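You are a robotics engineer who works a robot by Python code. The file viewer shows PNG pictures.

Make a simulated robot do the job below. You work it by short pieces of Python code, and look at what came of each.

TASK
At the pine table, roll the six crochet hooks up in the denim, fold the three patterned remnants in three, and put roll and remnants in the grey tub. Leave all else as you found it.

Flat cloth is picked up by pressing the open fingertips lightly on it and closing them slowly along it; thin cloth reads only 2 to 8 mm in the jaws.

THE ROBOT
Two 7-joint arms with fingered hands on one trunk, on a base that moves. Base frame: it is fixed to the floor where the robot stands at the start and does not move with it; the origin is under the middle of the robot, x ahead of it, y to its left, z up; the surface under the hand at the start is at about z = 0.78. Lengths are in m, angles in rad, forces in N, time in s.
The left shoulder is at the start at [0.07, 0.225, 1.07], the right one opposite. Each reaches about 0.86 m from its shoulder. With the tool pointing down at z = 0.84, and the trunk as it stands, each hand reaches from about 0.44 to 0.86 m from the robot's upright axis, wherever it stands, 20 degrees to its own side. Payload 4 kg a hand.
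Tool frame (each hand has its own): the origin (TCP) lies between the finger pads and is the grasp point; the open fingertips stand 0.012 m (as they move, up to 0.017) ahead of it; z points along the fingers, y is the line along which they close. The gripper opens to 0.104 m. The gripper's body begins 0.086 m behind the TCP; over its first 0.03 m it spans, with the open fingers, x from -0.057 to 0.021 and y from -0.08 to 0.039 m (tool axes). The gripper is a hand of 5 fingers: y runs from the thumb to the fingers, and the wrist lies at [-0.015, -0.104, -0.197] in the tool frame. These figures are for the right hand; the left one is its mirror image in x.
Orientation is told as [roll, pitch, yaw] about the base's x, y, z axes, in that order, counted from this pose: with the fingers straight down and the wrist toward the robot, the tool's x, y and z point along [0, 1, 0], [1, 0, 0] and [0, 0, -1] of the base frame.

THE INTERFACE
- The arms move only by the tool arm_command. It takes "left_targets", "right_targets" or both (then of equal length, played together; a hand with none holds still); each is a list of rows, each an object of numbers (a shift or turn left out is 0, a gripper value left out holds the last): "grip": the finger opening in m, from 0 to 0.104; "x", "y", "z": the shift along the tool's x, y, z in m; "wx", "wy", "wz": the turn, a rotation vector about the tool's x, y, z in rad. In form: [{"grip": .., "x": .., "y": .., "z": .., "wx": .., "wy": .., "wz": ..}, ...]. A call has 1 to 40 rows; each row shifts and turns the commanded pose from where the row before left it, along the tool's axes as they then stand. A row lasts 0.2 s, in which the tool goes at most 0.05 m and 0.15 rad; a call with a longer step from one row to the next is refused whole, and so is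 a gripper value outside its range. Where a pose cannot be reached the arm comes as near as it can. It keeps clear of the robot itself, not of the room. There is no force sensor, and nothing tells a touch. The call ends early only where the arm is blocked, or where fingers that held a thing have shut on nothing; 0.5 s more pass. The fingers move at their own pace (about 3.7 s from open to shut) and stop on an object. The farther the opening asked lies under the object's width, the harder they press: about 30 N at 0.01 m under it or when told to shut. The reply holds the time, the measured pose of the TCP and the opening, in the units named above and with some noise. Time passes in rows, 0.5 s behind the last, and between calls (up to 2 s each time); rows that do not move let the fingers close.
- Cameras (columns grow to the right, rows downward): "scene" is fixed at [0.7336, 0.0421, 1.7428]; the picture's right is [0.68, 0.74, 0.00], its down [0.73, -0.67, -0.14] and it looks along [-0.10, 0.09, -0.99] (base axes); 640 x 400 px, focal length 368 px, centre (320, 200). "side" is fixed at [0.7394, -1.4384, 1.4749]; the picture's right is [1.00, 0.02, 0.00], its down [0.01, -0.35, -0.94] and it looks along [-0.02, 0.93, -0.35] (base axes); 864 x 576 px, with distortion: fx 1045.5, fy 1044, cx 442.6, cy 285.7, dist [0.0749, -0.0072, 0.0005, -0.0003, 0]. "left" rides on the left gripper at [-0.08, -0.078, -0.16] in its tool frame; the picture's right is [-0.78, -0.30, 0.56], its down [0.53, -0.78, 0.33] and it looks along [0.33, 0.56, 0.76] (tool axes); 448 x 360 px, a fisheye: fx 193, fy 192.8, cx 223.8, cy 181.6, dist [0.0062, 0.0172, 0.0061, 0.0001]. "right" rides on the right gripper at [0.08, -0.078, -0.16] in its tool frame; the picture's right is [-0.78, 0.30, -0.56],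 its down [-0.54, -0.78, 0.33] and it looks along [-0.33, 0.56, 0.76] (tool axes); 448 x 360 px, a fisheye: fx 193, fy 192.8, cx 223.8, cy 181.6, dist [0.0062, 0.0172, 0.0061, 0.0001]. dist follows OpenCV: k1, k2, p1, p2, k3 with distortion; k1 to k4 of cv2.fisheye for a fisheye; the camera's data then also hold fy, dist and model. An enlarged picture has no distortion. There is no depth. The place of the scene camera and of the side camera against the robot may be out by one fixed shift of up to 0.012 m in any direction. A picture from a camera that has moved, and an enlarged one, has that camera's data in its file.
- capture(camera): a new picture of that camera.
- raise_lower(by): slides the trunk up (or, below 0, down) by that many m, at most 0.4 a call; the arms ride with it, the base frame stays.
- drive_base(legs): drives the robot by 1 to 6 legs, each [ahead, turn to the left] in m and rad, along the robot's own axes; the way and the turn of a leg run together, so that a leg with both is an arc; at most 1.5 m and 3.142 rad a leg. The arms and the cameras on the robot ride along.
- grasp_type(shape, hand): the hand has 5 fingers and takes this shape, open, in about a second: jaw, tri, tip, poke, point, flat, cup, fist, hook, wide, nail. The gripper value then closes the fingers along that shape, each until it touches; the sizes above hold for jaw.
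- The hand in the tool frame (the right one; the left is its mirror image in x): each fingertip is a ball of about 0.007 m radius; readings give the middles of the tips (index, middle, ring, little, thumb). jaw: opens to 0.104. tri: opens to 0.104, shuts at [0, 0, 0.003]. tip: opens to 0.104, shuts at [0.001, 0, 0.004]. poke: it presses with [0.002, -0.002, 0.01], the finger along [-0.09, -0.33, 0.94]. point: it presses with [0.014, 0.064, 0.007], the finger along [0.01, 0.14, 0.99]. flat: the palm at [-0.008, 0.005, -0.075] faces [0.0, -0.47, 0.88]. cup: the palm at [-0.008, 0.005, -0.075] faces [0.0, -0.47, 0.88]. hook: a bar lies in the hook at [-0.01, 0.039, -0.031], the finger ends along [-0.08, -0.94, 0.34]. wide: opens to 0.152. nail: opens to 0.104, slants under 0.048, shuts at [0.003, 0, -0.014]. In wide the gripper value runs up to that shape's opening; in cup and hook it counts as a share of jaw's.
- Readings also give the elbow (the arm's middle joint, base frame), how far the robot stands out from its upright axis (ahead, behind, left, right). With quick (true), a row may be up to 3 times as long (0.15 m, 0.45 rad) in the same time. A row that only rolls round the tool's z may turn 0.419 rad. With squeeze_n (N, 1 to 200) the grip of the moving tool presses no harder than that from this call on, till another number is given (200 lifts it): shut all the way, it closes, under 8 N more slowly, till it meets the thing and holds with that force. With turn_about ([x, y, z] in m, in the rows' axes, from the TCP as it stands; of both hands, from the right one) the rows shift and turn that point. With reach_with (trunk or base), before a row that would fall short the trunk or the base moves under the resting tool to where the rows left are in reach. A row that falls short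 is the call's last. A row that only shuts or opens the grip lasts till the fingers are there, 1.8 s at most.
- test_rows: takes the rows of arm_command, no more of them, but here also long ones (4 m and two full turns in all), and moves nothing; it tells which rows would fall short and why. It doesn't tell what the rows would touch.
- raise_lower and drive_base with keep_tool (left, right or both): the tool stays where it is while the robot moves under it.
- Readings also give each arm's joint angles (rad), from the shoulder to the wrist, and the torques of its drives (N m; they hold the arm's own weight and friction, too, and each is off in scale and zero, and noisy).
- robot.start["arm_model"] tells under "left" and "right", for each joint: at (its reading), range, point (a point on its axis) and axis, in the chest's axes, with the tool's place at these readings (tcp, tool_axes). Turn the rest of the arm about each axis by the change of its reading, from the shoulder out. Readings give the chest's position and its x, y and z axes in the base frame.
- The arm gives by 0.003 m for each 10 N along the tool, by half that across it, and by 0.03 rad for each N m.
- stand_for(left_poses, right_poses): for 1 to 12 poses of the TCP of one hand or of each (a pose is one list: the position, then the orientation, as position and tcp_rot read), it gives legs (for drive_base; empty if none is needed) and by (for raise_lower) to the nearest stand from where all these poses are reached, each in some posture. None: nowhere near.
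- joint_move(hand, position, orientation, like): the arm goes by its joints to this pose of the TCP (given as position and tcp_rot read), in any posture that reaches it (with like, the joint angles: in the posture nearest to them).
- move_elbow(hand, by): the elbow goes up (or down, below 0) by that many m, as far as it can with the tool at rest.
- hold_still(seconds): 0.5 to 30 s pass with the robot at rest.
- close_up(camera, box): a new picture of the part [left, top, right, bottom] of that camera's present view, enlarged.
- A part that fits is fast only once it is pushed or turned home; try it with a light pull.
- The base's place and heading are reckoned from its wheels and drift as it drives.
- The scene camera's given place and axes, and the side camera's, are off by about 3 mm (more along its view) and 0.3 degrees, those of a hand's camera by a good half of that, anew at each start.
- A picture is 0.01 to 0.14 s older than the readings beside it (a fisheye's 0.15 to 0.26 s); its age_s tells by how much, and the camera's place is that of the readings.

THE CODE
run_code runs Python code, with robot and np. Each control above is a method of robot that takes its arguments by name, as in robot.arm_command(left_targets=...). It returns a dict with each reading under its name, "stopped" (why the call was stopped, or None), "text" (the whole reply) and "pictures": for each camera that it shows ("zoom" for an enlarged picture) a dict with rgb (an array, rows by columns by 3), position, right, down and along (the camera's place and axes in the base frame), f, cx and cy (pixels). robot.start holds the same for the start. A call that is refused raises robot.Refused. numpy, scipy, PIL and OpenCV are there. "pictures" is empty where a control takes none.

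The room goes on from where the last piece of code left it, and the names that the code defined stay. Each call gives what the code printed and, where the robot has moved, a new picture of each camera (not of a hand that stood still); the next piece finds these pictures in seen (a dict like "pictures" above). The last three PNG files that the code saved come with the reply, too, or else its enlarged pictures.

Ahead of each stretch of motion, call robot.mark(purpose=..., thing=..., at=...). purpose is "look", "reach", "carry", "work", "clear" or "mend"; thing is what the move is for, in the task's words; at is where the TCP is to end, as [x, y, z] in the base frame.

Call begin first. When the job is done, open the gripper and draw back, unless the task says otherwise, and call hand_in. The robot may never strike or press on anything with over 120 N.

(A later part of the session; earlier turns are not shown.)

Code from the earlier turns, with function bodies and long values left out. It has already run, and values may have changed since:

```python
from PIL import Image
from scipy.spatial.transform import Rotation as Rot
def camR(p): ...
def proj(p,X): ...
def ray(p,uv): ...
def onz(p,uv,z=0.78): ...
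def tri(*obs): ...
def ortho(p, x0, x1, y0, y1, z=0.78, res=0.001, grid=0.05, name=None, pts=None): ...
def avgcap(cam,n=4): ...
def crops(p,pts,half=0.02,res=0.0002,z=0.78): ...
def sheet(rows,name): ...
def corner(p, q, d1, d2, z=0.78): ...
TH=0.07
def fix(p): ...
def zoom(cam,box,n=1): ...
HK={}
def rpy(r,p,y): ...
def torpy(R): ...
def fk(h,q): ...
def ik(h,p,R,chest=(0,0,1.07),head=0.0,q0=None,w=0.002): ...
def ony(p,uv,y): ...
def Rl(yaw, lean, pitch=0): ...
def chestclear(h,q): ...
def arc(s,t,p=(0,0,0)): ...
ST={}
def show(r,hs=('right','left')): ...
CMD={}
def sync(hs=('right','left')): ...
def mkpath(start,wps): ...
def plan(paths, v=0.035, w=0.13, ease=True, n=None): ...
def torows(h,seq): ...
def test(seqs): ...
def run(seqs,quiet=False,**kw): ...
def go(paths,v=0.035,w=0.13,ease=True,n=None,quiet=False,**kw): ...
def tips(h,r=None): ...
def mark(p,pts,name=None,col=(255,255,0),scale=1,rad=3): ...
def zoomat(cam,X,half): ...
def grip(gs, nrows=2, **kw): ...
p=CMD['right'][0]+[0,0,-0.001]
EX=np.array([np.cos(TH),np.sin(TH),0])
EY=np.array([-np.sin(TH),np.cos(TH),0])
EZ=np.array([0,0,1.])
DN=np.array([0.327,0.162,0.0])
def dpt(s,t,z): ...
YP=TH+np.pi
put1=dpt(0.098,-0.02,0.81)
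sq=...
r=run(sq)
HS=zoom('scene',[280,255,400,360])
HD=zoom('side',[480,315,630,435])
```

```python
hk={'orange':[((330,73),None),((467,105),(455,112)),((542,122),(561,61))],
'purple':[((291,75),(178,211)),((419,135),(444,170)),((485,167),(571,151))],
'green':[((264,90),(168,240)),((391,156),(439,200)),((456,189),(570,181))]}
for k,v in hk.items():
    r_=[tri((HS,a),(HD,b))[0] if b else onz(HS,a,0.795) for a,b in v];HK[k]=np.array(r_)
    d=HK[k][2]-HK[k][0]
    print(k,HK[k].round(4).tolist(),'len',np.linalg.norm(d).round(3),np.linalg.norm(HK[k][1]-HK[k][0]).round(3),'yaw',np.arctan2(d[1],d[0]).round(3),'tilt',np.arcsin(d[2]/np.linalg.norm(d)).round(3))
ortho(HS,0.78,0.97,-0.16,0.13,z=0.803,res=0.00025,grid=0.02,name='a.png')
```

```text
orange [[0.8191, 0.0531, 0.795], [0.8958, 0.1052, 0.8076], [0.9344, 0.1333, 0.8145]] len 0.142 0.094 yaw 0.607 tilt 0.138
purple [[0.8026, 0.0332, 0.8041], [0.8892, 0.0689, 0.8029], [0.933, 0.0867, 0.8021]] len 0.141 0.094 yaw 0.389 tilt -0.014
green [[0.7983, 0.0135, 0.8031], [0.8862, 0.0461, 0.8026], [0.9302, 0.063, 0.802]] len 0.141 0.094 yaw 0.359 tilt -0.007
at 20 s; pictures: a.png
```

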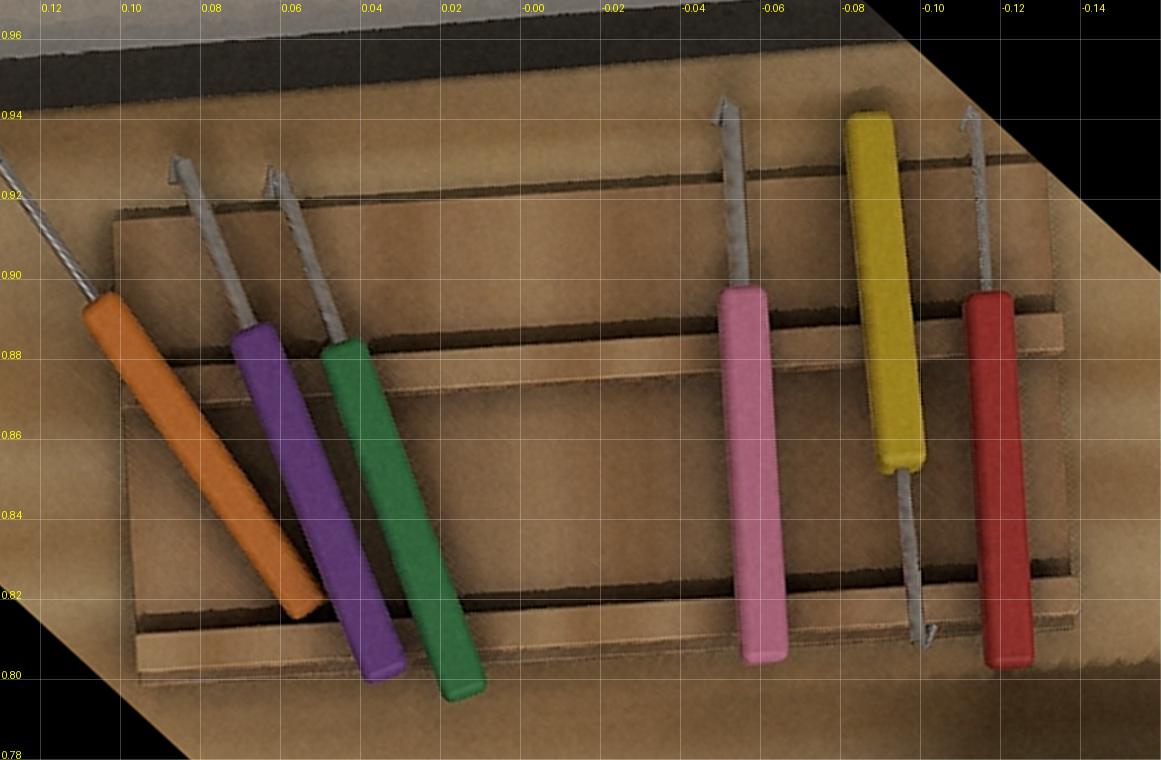

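```python
def hookpt(k,s):
    d=HK[k][2]-HK[k][0];d/=np.linalg.norm(d);return HK[k][0]+s*d
Ro=Rl(2.14,-0.26)
c=hookpt('orange',0.071)
po=c+Ro[:,1]*0.0035-Ro[:,2]*0.0035
print(c,po,'wrist',po+Ro@np.array([-0.015,-0.104,-0.197]))
robot.mark(purpose='mend',thing='crochet hooks',at=po.tolist())
sq=plan({'right':[([0.47,0.14,0.86],Rl(YP-0.1,0),0.022),([0.80,0.085,0.875],Ro,0.022),(po-Ro[:,2]*0.025,None)]},v=[0.03,0.045,0.025])
print(len(sq['right']),test(sq))
r=run(sq)
T_=tips('right');allh=np.concatenate(list(HK.values()))
zs=zoomat('side',c,40);mark(zs,np.r_[T_,[c]],'a.png')
zr=zoomat('right',c,50);mark(zr,np.r_[T_+Ro[:,2]*0.025,allh],'b.png',scale=2)
```

```text
[0.8768 0.0933 0.8048] [0.8742 0.0957 0.8081] wrist [ 0.8998 -0.0114  1.0024]
15 every row is in reach
right fingertips at the last pose, as now bent (base frame): [[0.855, 0.103, 0.827], [0.869, 0.112, 0.833], [0.881, 0.12, 0.84], [0.89, 0.129, 0.855], [0.878, 0.078, 0.83]]
t 23.6 stopped None chest z 1.0691
  right [0.8683, 0.0911, 0.8321] [-0.257, -0.004, 2.143] err [-0.5 -1.2 -0.2] [0.002 0.005 0.003] w 0.0223 elb [0.631, -0.179, 1.004] q [ 1.26  0.78 -1.05  0.92  1.86 -1.42 -1.64]
at 24 s; pictures: scene, right, side, a.png, b.png
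```

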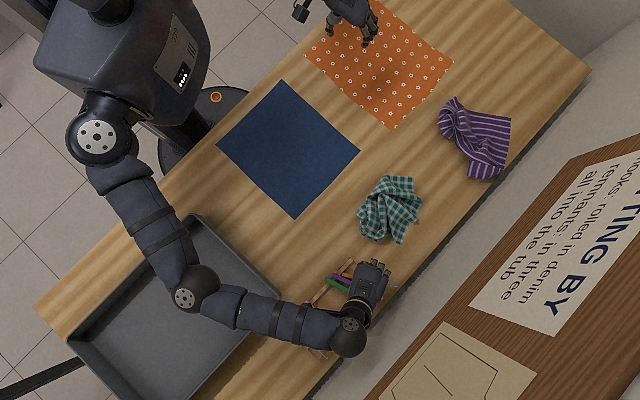

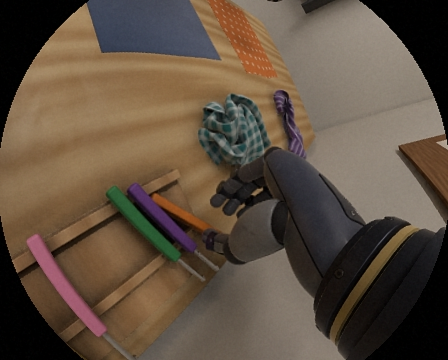

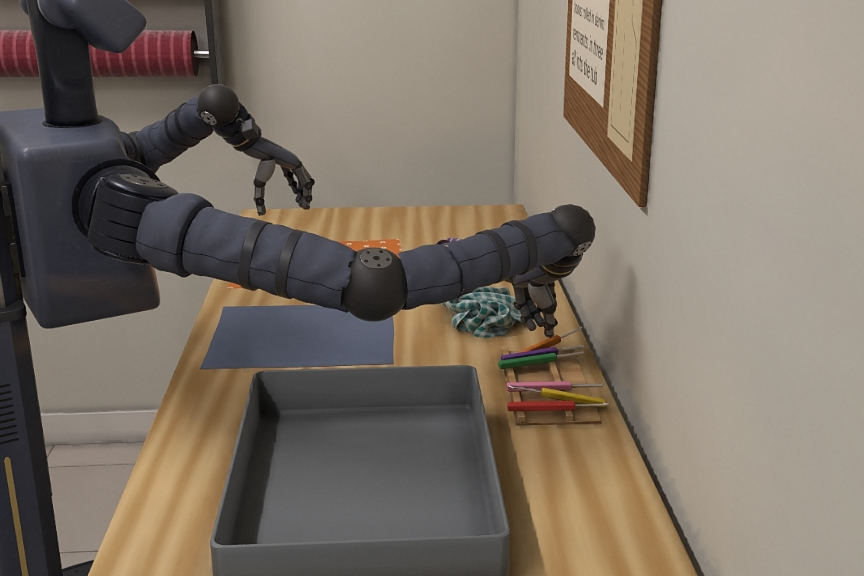

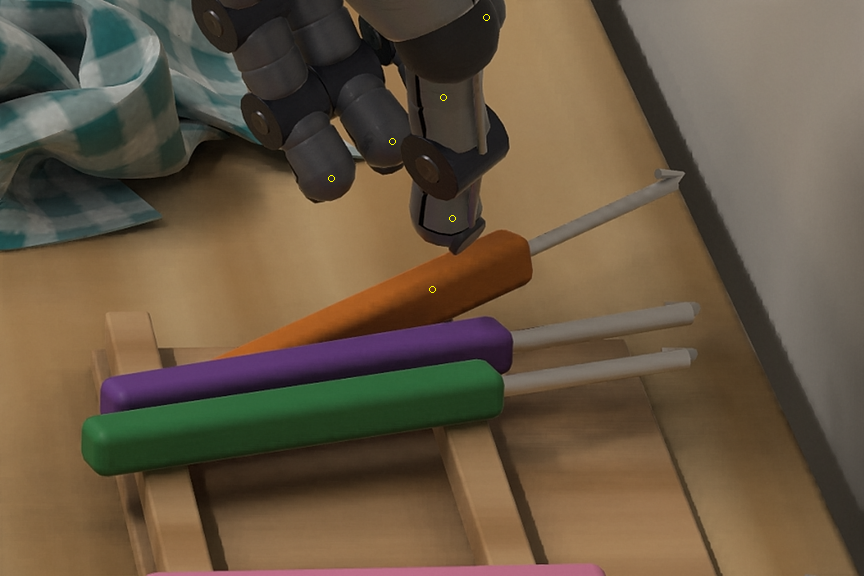

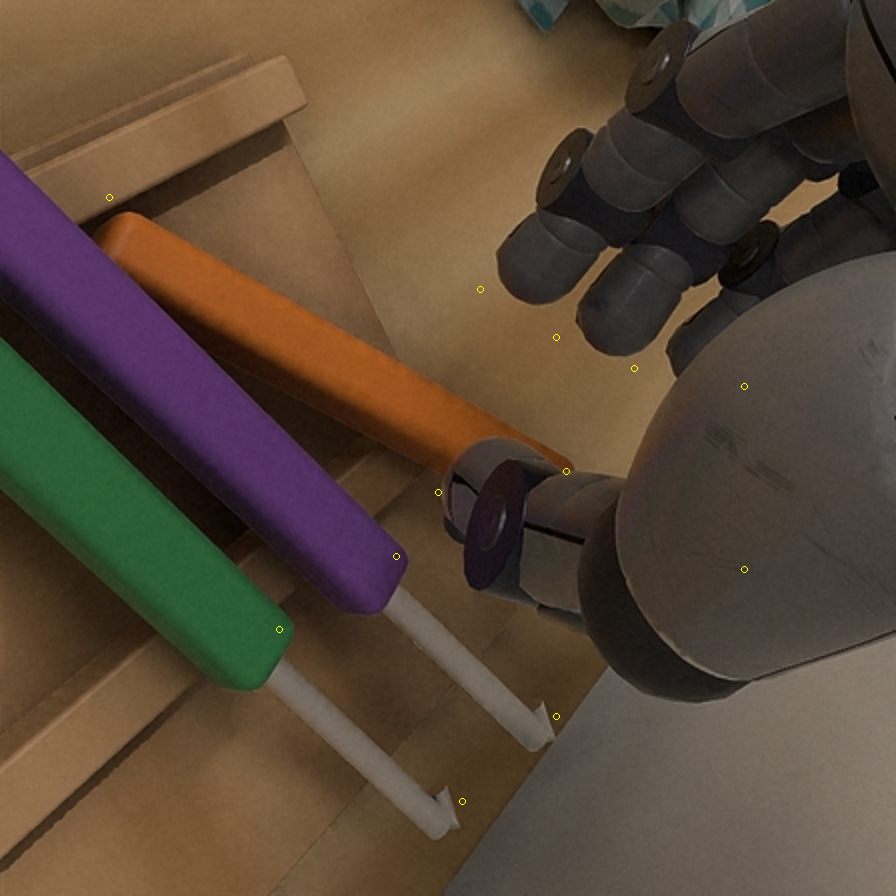

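```python
print(proj(zr,T_)*2+0.5, zr['f']*2)
for i,uv in ((0,(543,260)),(1,(626,309))):
    o,d=ray(zr,(np.array(uv)-0.5)/2);v=T_[i]-o;print('tip',i,'model minus ray',(v-d*(v@d))*1000)
for k,uv in (('purple',(386,592)),('green',(268,665))):
    print(k,onz(zr,(np.array(uv)-.5)/2,0.803),HK[k][1])
zc=zoomat('scene',[0.87,0.07,0.81],35);mark(zc,np.r_[T_,allh],'c.png',scale=1.5)
```

```text
[[553.9085 252.7247]
 [635.8092 304.9833]
 [719.2684 340.2294]
 [839.996  359.3435]
 [516.0423 472.4721]] 1230.8
tip 0 model minus ray [-0.4493  1.5478  1.4117]
tip 1 model minus ray [-0.0441  1.1934  1.3015]
purple [0.8928 0.0646 0.803 ] [0.8892 0.0689 0.8029]
green [0.8893 0.0422 0.803 ] [0.8862 0.0461 0.8026]
at 24 s; pictures: c.png
```

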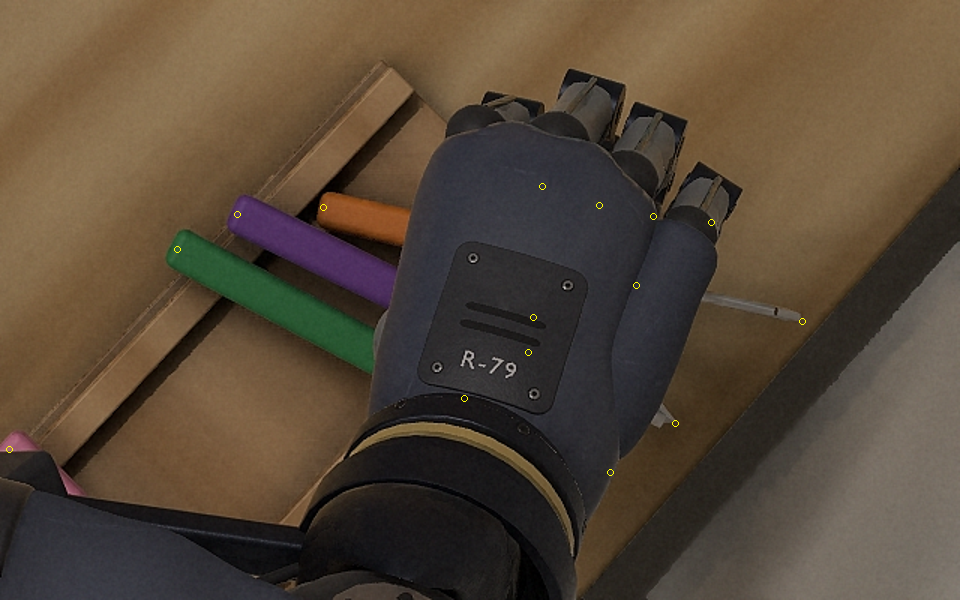

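```python
OFF=np.array([0.002,-0.0012,0])
r=go({'right':[(po+OFF+Ro[:,1]*0.0005,None)]},v=0.01)
r=grip({'right':0.0},nrows=1,squeeze_n=12)
r=go({'right':[(CMD['right'][0]+[-0.008,0,0.022],None)]},v=0.008);print(r['right_fingertips'])
zs=zoomat('side',c,40);zr=zoomat('right',c,50)
```

```text
t 25.0 stopped None chest z 1.069
  right [0.8752, 0.094, 0.8082] [-0.258, -0.002, 2.142] err [-0.7 -0.9  0.1] [0.001 0.003 0.002] w 0.0215 elb [0.632, -0.167, 0.995] q [ 1.24  0.74 -1.04  0.84  1.85 -1.4  -1.69]
t 26.5 right w 0.0055 err [-0.7 -0.9  0.5] stopped None tips [[0.0056, 0.009, 0.0044], [-0.0115, 0.0087, 0.0036], [-0.0292, 0.0042, 0.0016], [-0.0418, 0.0061, -0.0122], [0.0008, -0.0114, 0.0031]]
t 27.6 stopped None chest z 1.0691
  right [0.8677, 0.0944, 0.8304] [-0.258, -0.002, 2.142] err [-0.2 -0.5  0.3] [0.001 0.003 0.002] w 0.0038 elb [0.631, -0.177, 1.001] q [ 1.25  0.78 -1.03  0.92  1.85 -1.42 -1.63]
[[0.0056, 0.009, 0.0044], [-0.0121, 0.0091, 0.0046], [-0.0281, 0.0027, 0.0006], [-0.0418, 0.0061, -0.0122], [0.0007, -0.0117, 0.0032]]
at 28 s; pictures: scene, right, side, 071_zoom.png, 073_zoom.png
```

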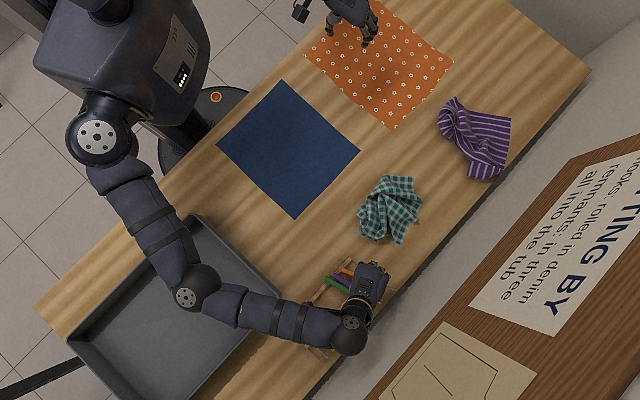

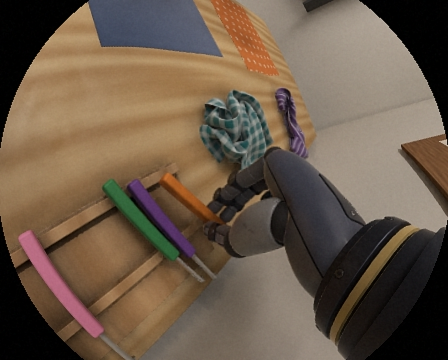

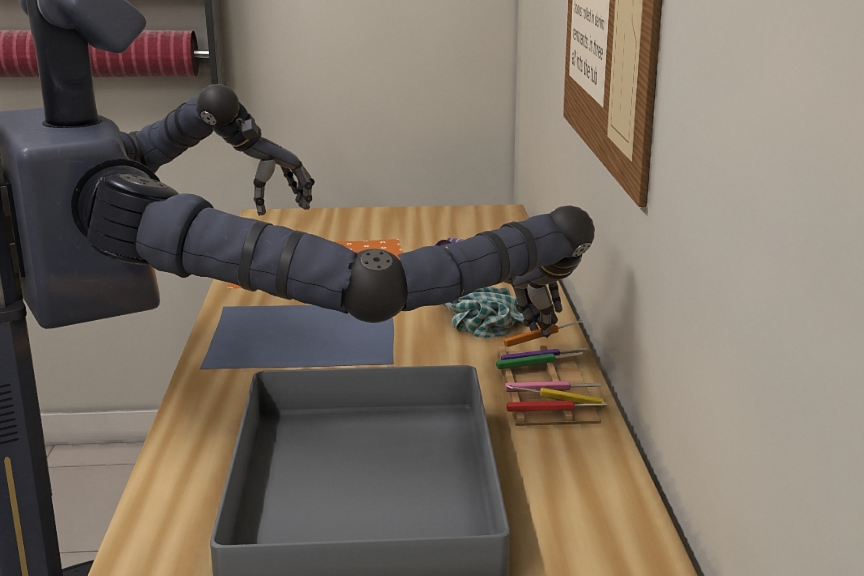

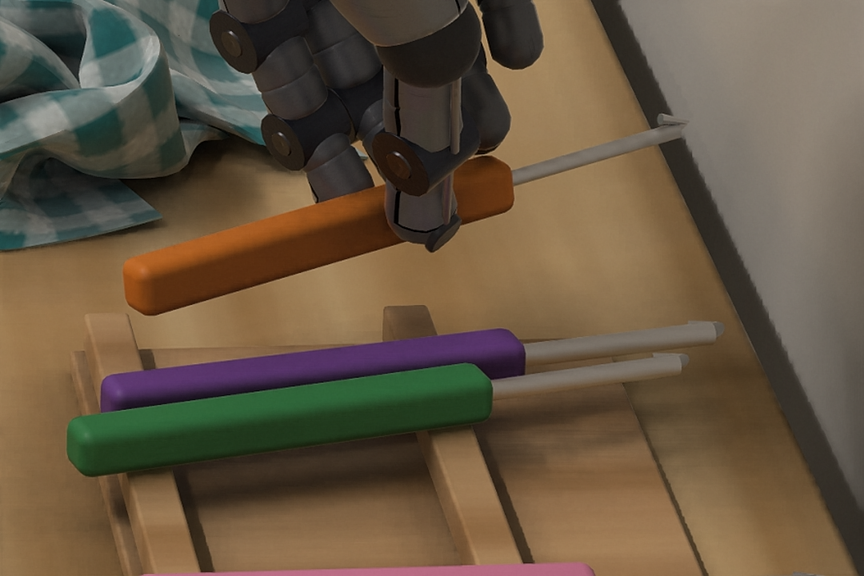

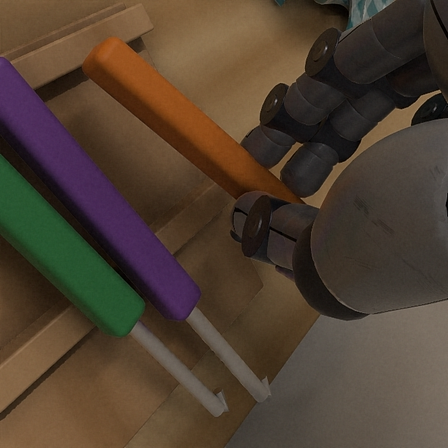

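```python
def pose(h,r=None):
    r=r or ST['r'];return np.array(r[h+'_position']),rpy(*r[h+'_tcp_rot'])
def fixh(p,h='right'):
    q=dict(p)
    if h=='right': q['position']=np.array(p['position'])+pose(h)[1]@HC
    return q
HC=pose('right')[1].T@np.array([-0.0003,0.0014,0.0014])
zr_=fixh(zr)
zc=zoomat('scene',[0.87,0.07,0.83],35)
b_,e=tri((zs,(138,286)),(zr_,(101,55)));print(b_,e)
ST['zs']=zs
mark(zc,[b_],'c.png',scale=1.5)
```

```text
[0.811  0.0608 0.8191] [0.0005, 0.0005]
at 28 s; pictures: c.png
```

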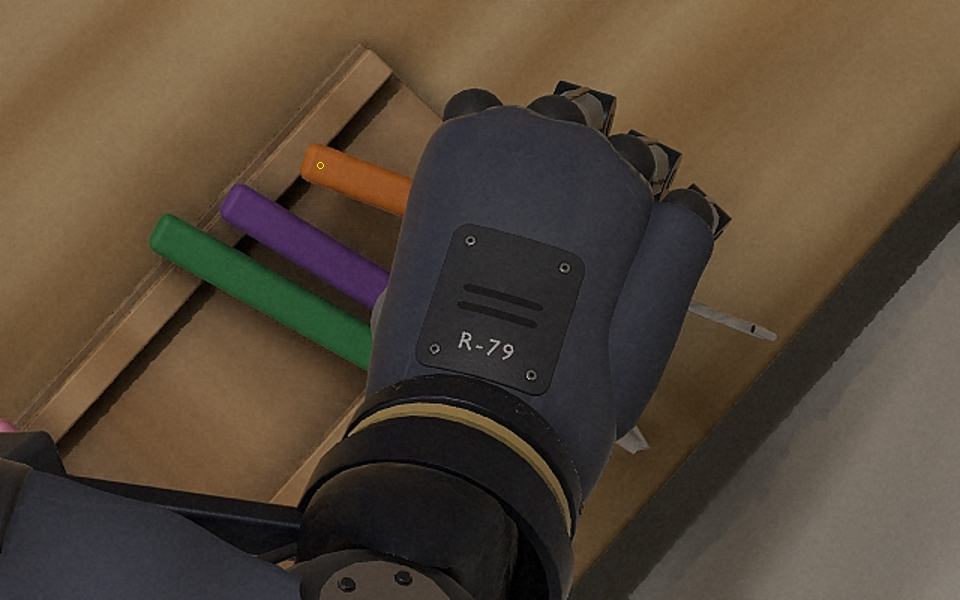

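```python
b_=tri((zs,(138,286)),(zc,(308/1.5,160/1.5)))[0]+OFF;t_=tri((zs,(688,130)),(zc,(775/1.5,338/1.5)))[0]+OFF
def inhand(b,t,h='right'):
    p,R=pose(h);bl=R.T@(b-p);d=R.T@(t-b);print('len',np.linalg.norm(d));d/=np.linalg.norm(d);print('butt',bl,'dir',d);return bl,d
def placepose(bl,d,butt,dirw,Rg):
    a=Rg@d;ax=np.cross(a,dirw);s=np.linalg.norm(ax)
    R=Rot.from_rotvec(ax/s*np.arctan2(s,a@dirw)).as_matrix()@Rg
    return butt-R@bl,R
bl,d=inhand(b_,t_)
TZ=0.785
pp,RP=placepose(bl,d,dpt(0.084,-0.066,TZ+0.006),EY,Rl(YP,0))
print(pp,torpy(RP))
robot.mark(purpose='carry',thing='crochet hooks',at=pp.tolist())
sq=plan({'right':[([0.84,0.09,0.865],None),([0.66,0.11,0.885],Rl(2.6,-0.18)),(pp+[0.012,0,0.05],RP),(pp+[0,0,0.014],None)]},v=[0.025,0.04,0.04,0.018])
print(len(sq['right']),test(sq))
r=run(sq);print(r['right_fingertips'])
zs=zoomat('side',[0.42,0.15,0.80],40)
zr=zoomat('right',pp,70)
```

```text
len 0.14051856487139094
butt [ 0.0678  0.     -0.0068] dir [-0.9789 -0.0988  0.179 ]
[0.404  0.169  0.7964] [-0.18    0.0089 -2.9726]
16 every row is in reach
right fingertips at the last pose, as now bent (base frame): [[0.395, 0.161, 0.807], [0.393, 0.178, 0.809], [0.396, 0.195, 0.816], [0.391, 0.206, 0.831], [0.415, 0.17, 0.809]]
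t 31.3 stopped None chest z 1.0695
  right [0.4037, 0.1683, 0.8111] [-0.18, 0.009, -2.974] err [-0.3 -0.7  0.7] [ 0.    -0.    -0.001] w 0.0049 elb [0.62, -0.118, 0.947] q [ 1.11  0.57 -1.28  2.12  1.82 -1.46 -1.33]
[[0.0065, 0.0089, 0.0037], [-0.0109, 0.0098, 0.0037], [-0.0268, -0.0001, -0.0013], [-0.0418, 0.0061, -0.0122], [0.0, -0.0106, 0.003]]
at 31 s; pictures: scene, right, side, 078_zoom.png, 080_zoom.png
```

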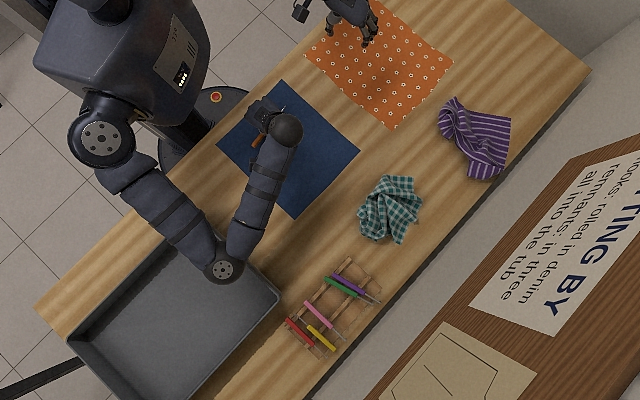

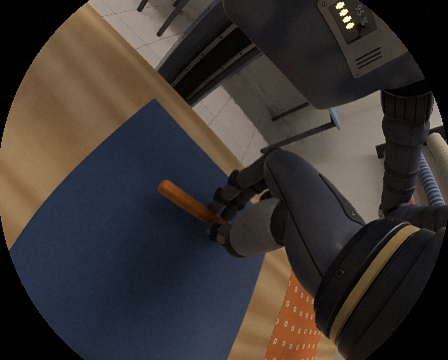

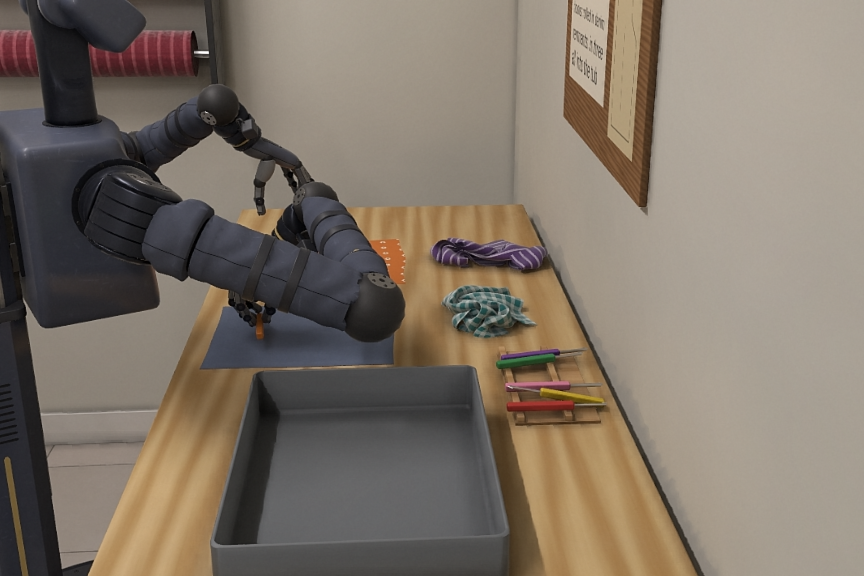

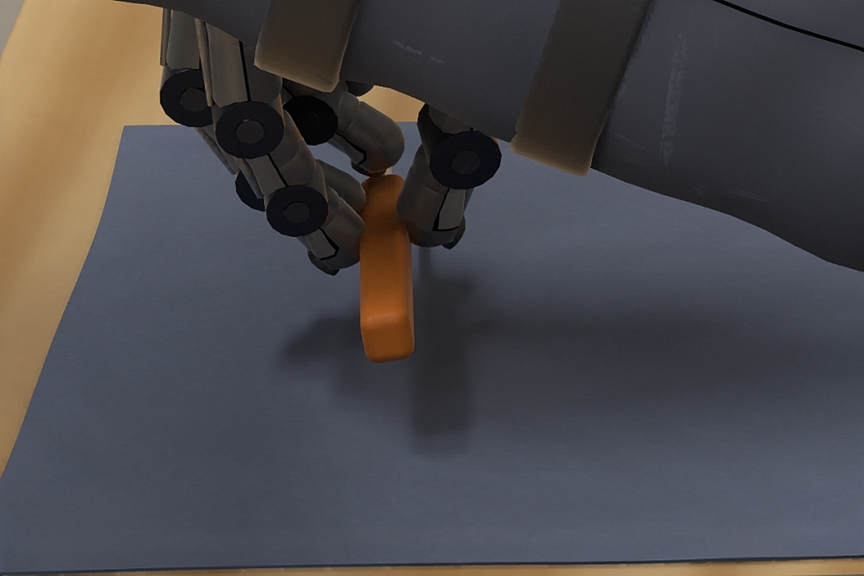

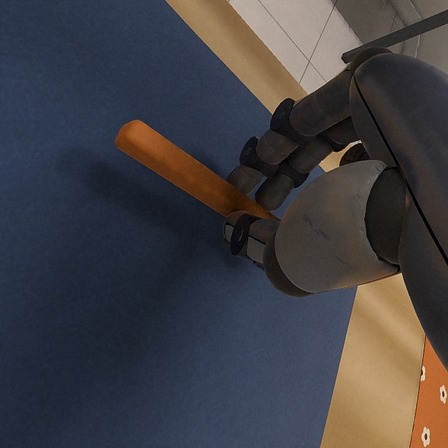

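```python
zr_=fixh(zr)
b_,e=tri((zs,(388,338)),(zr_,(127,135)));print(b_,e)
# a second point: intersect side ray through neck with plane of the hook's image line in the hand camera
def lineplane(p,u1,u2):
    o,d1=ray(p,u1);_,d2=ray(p,u2);n=np.cross(d1,d2);return o,n/np.linalg.norm(n)
o1,n1=lineplane(zr_,(130,137),(228,201));o2,n2=lineplane(zs,(388,338),(383,190))
d_=np.cross(n1,n2);d_/=np.linalg.norm(d_);d_*=np.sign(d_[1]);print(d_,EY)
bl,d=inhand(b_,b_+0.14*d_)
```

```text
[0.4196 0.1053 0.8075] [0.001, 0.001]
[-0.1925  0.9811  0.0212] [-0.0699  0.9976  0.    ]
len 0.14000000000000004
butt [ 0.0644 -0.0052 -0.0081] dir [-0.9871  0.0259  0.1579]
at 31 s; pictures: none, as the robot has not moved
```

```python
pp,RP=placepose(bl,d,dpt(0.084,-0.066,TZ+0.0075),EY,pose('right')[1]);print(pp,torpy(RP))
r=go({'right':[(pp,RP)]},v=0.006,n=4);print(r['right_fingertips'],tips('right')[:,2],r['right_joint torques'])
zs=zoomat('side',[0.42,0.15,0.79],30)
r=grip({'right':0.022},nrows=1)
zs=zoomat('side',[0.42,0.15,0.79],30)
HS=zoom('scene',[280,255,400,360]);HD=zoom('side',[480,315,630,435])
ortho(HS,0.78,0.97,-0.16,0.13,z=0.803,res=0.00025,grid=0.02,name='a.png')
Image.fromarray(zs['rgb']).save('b.png');Image.fromarray(HD['rgb']).save('c.png')
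```

```text
[0.4074 0.1666 0.7947] [-0.1588  0.0082 -3.0975]
t 32.6 stopped None chest z 1.0693
  right [0.4067, 0.1665, 0.7963] [-0.161, 0.005, -3.1] err [-0.7 -0.1  1.6] [ 0.002  0.003 -0.002] w 0.0049 elb [0.619, -0.133, 0.944] q [ 1.09  0.62 -1.3   2.14  1.77 -1.38 -1.25]
[[0.0065, 0.0089, 0.0037], [-0.0109, 0.0098, 0.0037], [-0.027, 0.0015, -0.0011], [-0.0418, 0.0061, -0.0122], [0.0, -0.0106, 0.003]] [0.7916 0.7943 0.8017 0.815  0.7934] [11.96, 2.0, 5.18, 3.67, 0.5, 0.14, 0.08]
t 33.8 right w 0.0203 err [-0.3 -0.6  1.5] stopped None tips [[0.006, 0.0183, 0.0041], [-0.011, 0.0176, 0.0041], [-0.0277, 0.0179, -0.0003], [-0.0423, 0.0197, -0.0117], [-0.0016, -0.0192, 0.0036]]
at 34 s; pictures: scene, right, side, a.png, b.png, c.png
```

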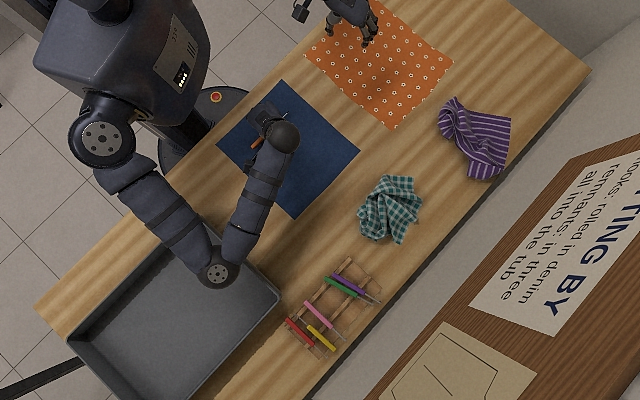

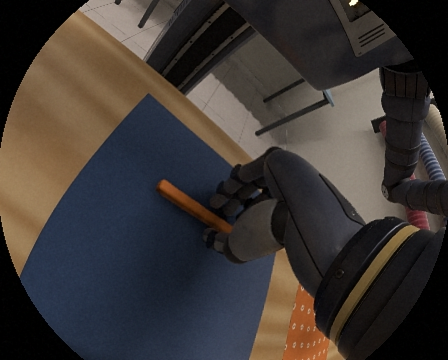

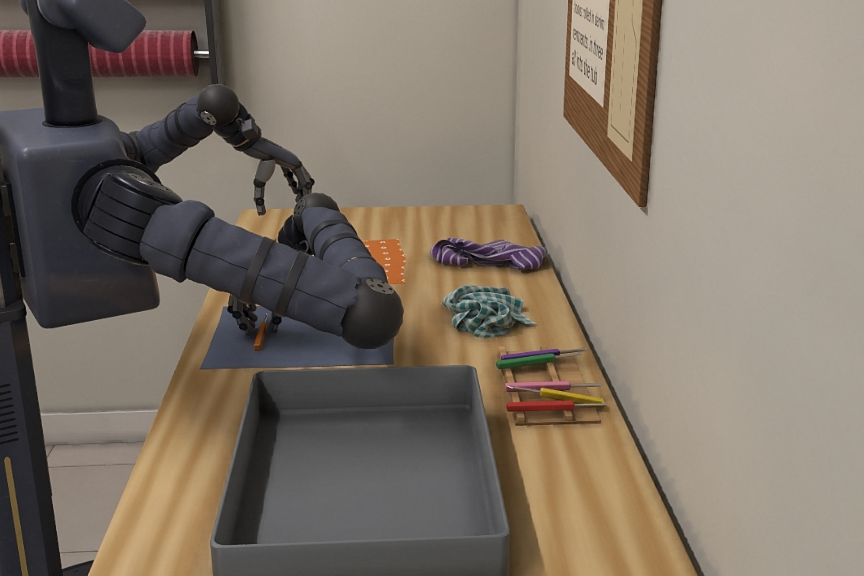

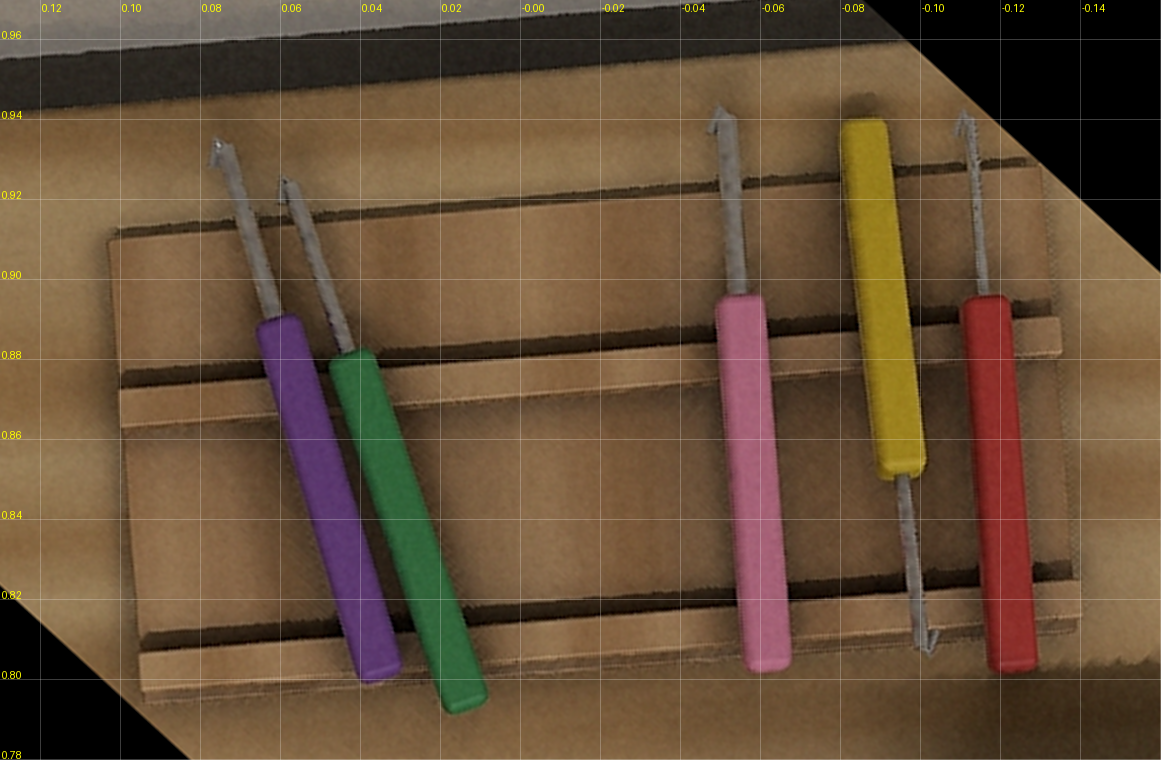

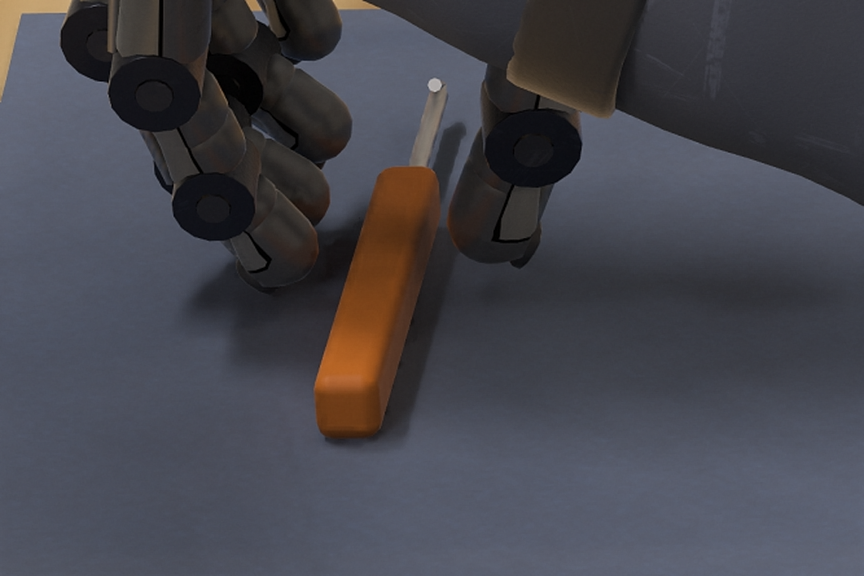

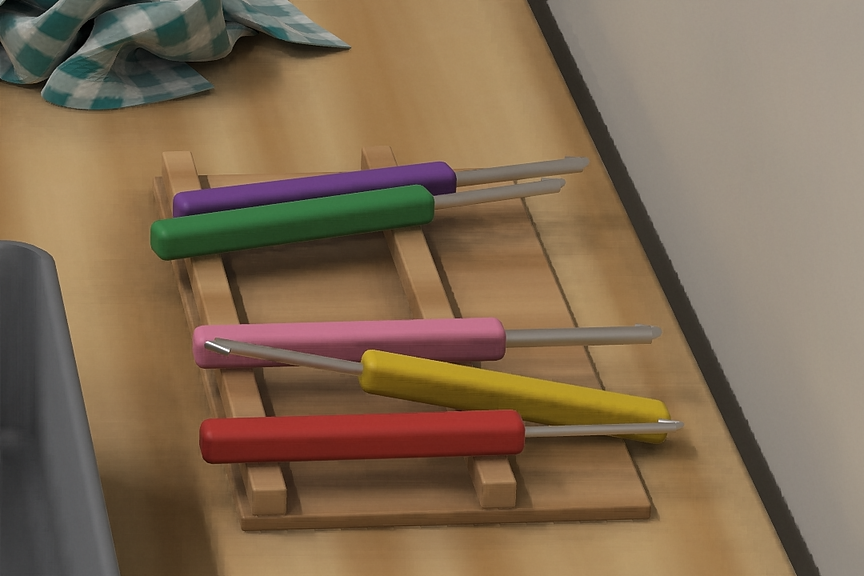

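```python
Rg=Rl(0.29+np.pi/2,-0.04)
c=np.array([0.8445,0.0387,0.803])
pg=c+OFF+[0,0,0.0034]
robot.mark(purpose='reach',thing='crochet hooks',at=pg.tolist())
p0=CMD['right'][0]
sq=plan({'right':[(p0+[0.002,0,0.025],None,0.022),(p0+[0.08,-0.01,0.07],Rl(YP-0.25,-0.12),0.046),([0.80,0.05,0.875],Rg,0.046),(pg+[0,0,0.025],None),(pg,None)]},v=[0.02,0.04,0.045,0.03,0.012])
print(len(sq['right']),test(sq))
r=run(sq)
zs=zoomat('side',c,40);Image.fromarray(zs['rgb']).save('a.png')
r=grip({'right':0.0},nrows=1,squeeze_n=12)
zs=zoomat('side',c,40);Image.fromarray(zs['rgb']).save('b.png')
zr=zoomat('right',c,50);Image.fromarray(zr['rgb']).save('c.png')
```

```text
18 every row is in reach
right fingertips at the last pose, as now bent (base frame): [[0.835, 0.053, 0.803], [0.852, 0.058, 0.804], [0.868, 0.062, 0.808], [0.88, 0.068, 0.821], [0.853, 0.019, 0.804]]
t 37.6 stopped None chest z 1.0699
  right [0.8465, 0.0369, 0.8072] [-0.038, 0.003, 1.862] err [ 0.  -0.6  0.8] [-0.003  0.001  0.001] w 0.0444 elb [0.618, -0.223, 1.0] q [ 1.19  0.92 -1.08  1.03  1.89 -1.38 -1.31]
t 43.0 right w 0.0186 err [ 0.1 -0.4  0.9] stopped None tips [[0.0058, 0.0161, 0.0044], [-0.0114, 0.0161, 0.0035], [-0.027, 0.0127, -0.0002], [-0.0426, 0.0117, -0.0115], [0.0, -0.0177, 0.0025]]
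at 45 s; pictures: scene, right, side, a.png, b.png, c.png
```

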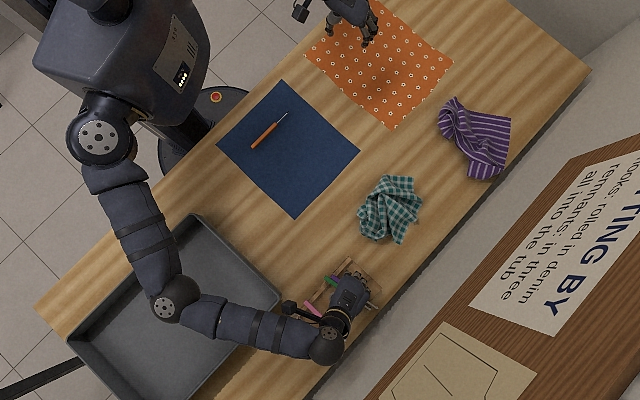

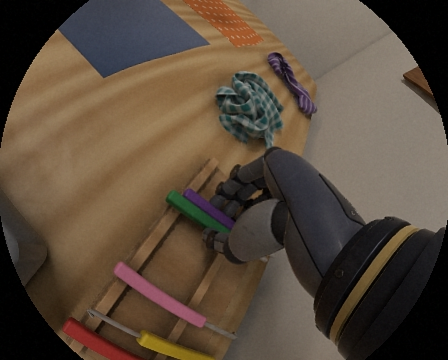

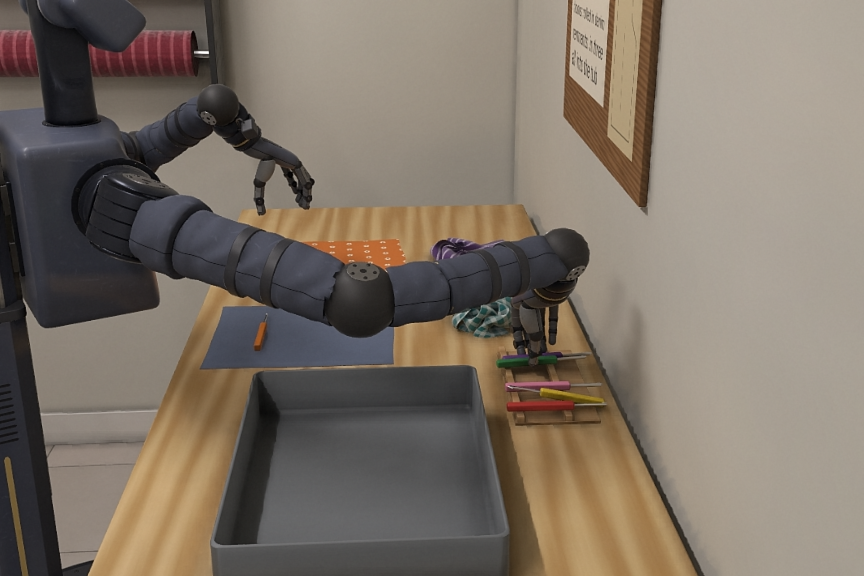

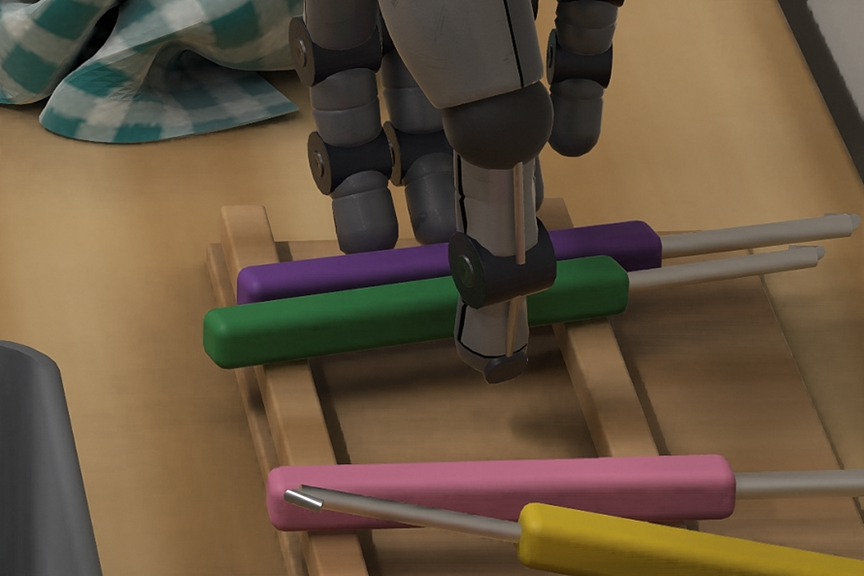

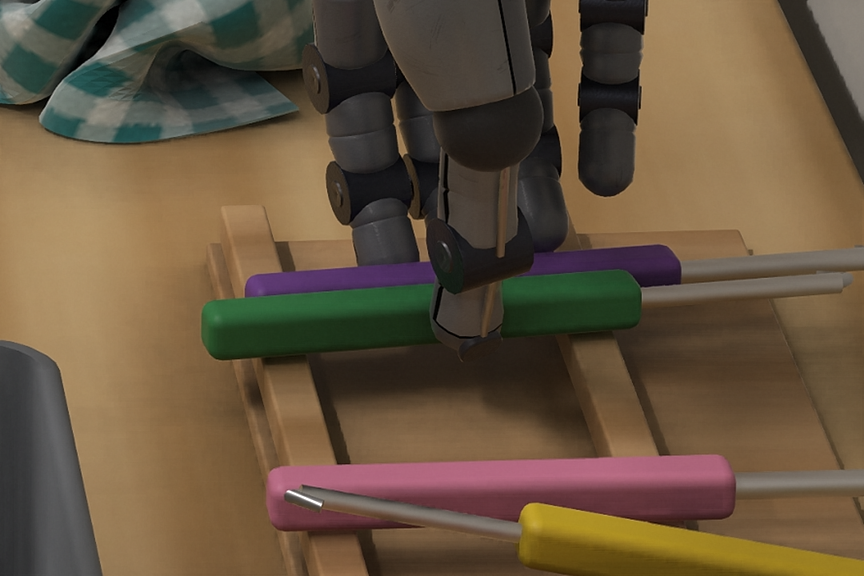

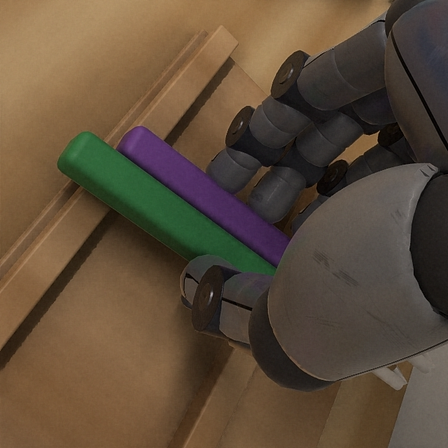

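```python
robot.mark(purpose='carry',thing='crochet hooks',at=dpt(0.104,-0.015,0.81).tolist())
r=go({'right':[(CMD['right'][0]+[-0.005,0,0.022],None)]},v=0.008);print(r['right_fingertips'])
zs=zoomat('side',c+[0.02,0,0.015],40);zr=zoomat('right',c+[0,0,0.02],50);zc=zoomat('scene',[0.86,0.04,0.83],35)
```

```text
t 46.5 stopped None chest z 1.0699
  right [0.8416, 0.0374, 0.8289] [-0.04, 0.003, 1.864] err [ 0.1 -0.1  0.5] [-0.003 -0.001  0.003] w 0.018 elb [0.618, -0.228, 1.006] q [ 1.22  0.94 -1.07  1.08  1.88 -1.41 -1.26]
[[0.0058, 0.0161, 0.0044], [-0.0114, 0.0161, 0.0035], [-0.0274, 0.0141, -0.0001], [-0.0426, 0.0117, -0.0115], [0.0, -0.0177, 0.0025]]
at 48 s; pictures: scene, right, side, 098_zoom.png, 100_zoom.png, 101_zoom.png
```

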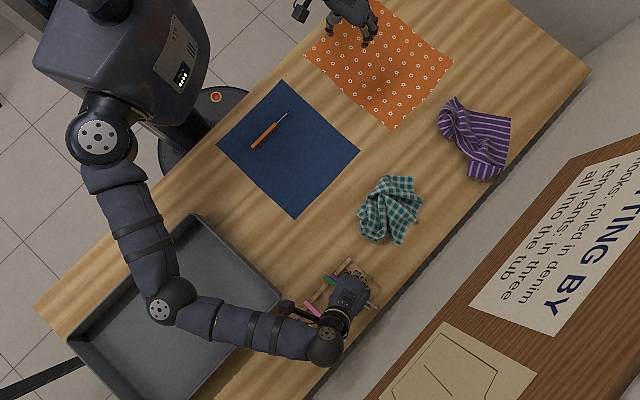

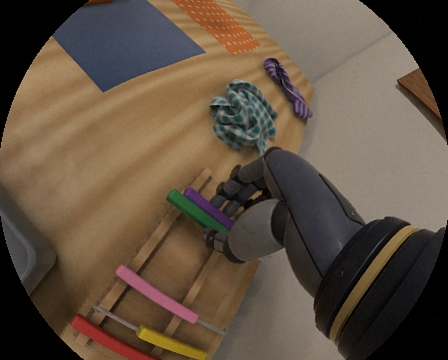

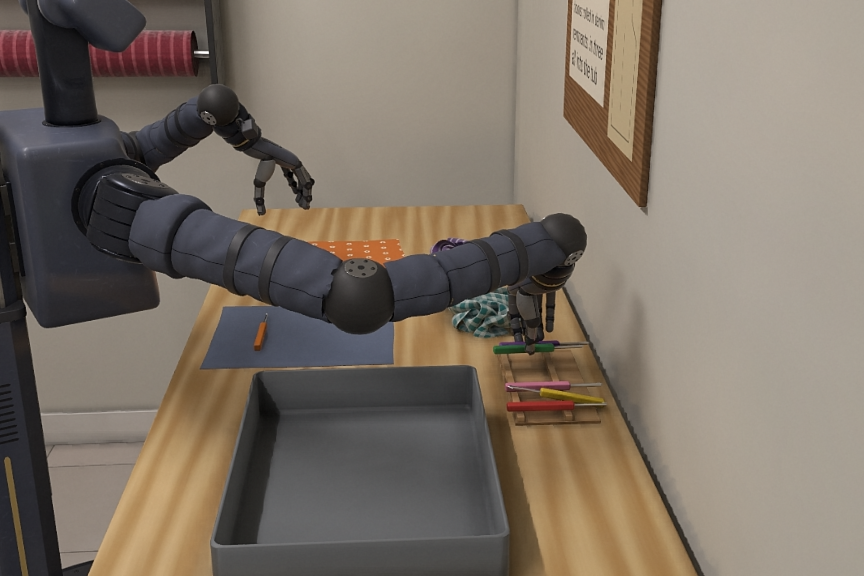

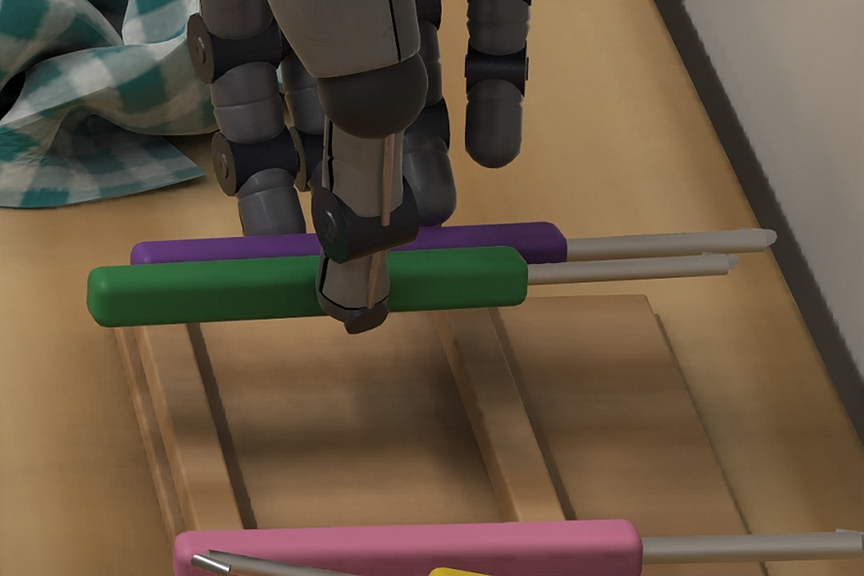

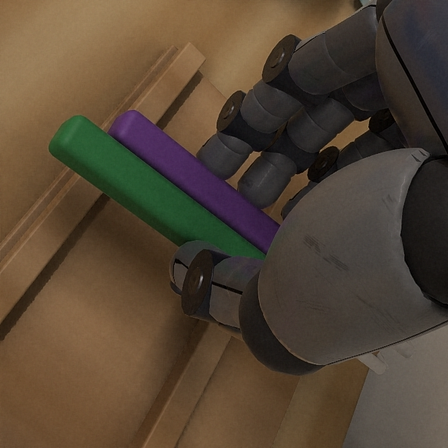

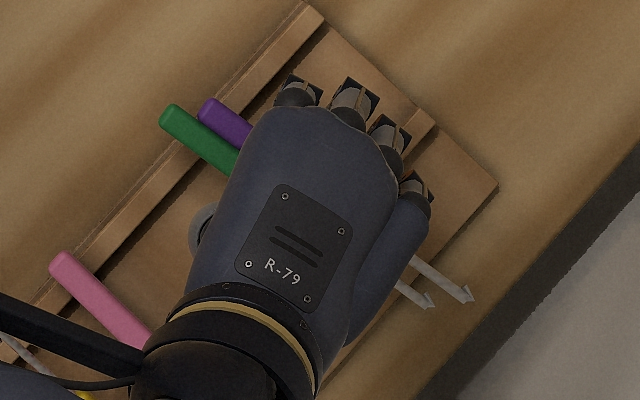

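```python
gb=tri((zs,(92,297)),(zc,(165,113)))[0];gt=tri((zs,(738,262)),(zc,(434,308)))[0]
pb=tri((zs,(135,270)),(zc,(204,107)))[0];pt=tri((zs,(775,237)),(zc,(472,302)))[0]
bl,d=inhand((gb+pb)/2+OFF,(gt+pt)/2+OFF)
zo=zoomat('scene',[0.42,0.16,0.79],40);ortho(zo,0.32,0.52,0.02,0.31,z=0.792,res=0.0003,grid=0.02,name='a.png',pts=[dpt(0.084,-0.066,0),dpt(0.084,0.074,0)])
pp,RP=placepose(bl,d,dpt(0.084+0.0205,-0.066,TZ+0.006+0.015),EY,Rl(YP,0));print(pp,torpy(RP))
sq=plan({'right':[([0.81,0.045,0.865],None),([0.66,0.09,0.885],Rl(2.5,-0.04)),(pp+[0.012,0,0.04],RP),(pp+[0,0,0.008],None)]},v=[0.025,0.04,0.04,0.016])
print(len(sq['right']),test(sq))
r=run(sq);print(r['right_fingertips'])
zs=zoomat('side',[0.425,0.15,0.80],30);Image.fromarray(zs['rgb']).save('b.png')
zr=zoomat('right',pp,70);Image.fromarray(zr['rgb']).save('c.png')
```

```text
len 0.14123594730609118
butt [ 0.0483 -0.0012  0.0009] dir [-0.9939 -0.0868  0.0683]
[0.4271 0.1509 0.8102] [-0.0684  0.003  -2.9846]
17 every row is in reach
right fingertips at the last pose, as now bent (base frame): [[0.412, 0.141, 0.815], [0.409, 0.159, 0.816], [0.41, 0.176, 0.821], [0.408, 0.19, 0.834], [0.444, 0.153, 0.816]]
t 55.1 stopped None chest z 1.0689
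  right [0.4262, 0.1499, 0.8187] [-0.065, 0.002, -2.986] err [-0.9 -1.   0.5] [-0.003  0.    -0.001] w 0.018 elb [0.624, -0.121, 0.957] q [ 1.15  0.59 -1.27  2.07  1.9  -1.56 -1.3 ]
[[0.007, 0.0171, 0.0037], [-0.0099, 0.015, 0.0045], [-0.0277, 0.0127, 0.0002], [-0.0426, 0.0117, -0.0115], [0.0012, -0.0181, 0.0024]]
at 57 s; pictures: scene, right, side, a.png, b.png, c.png
```

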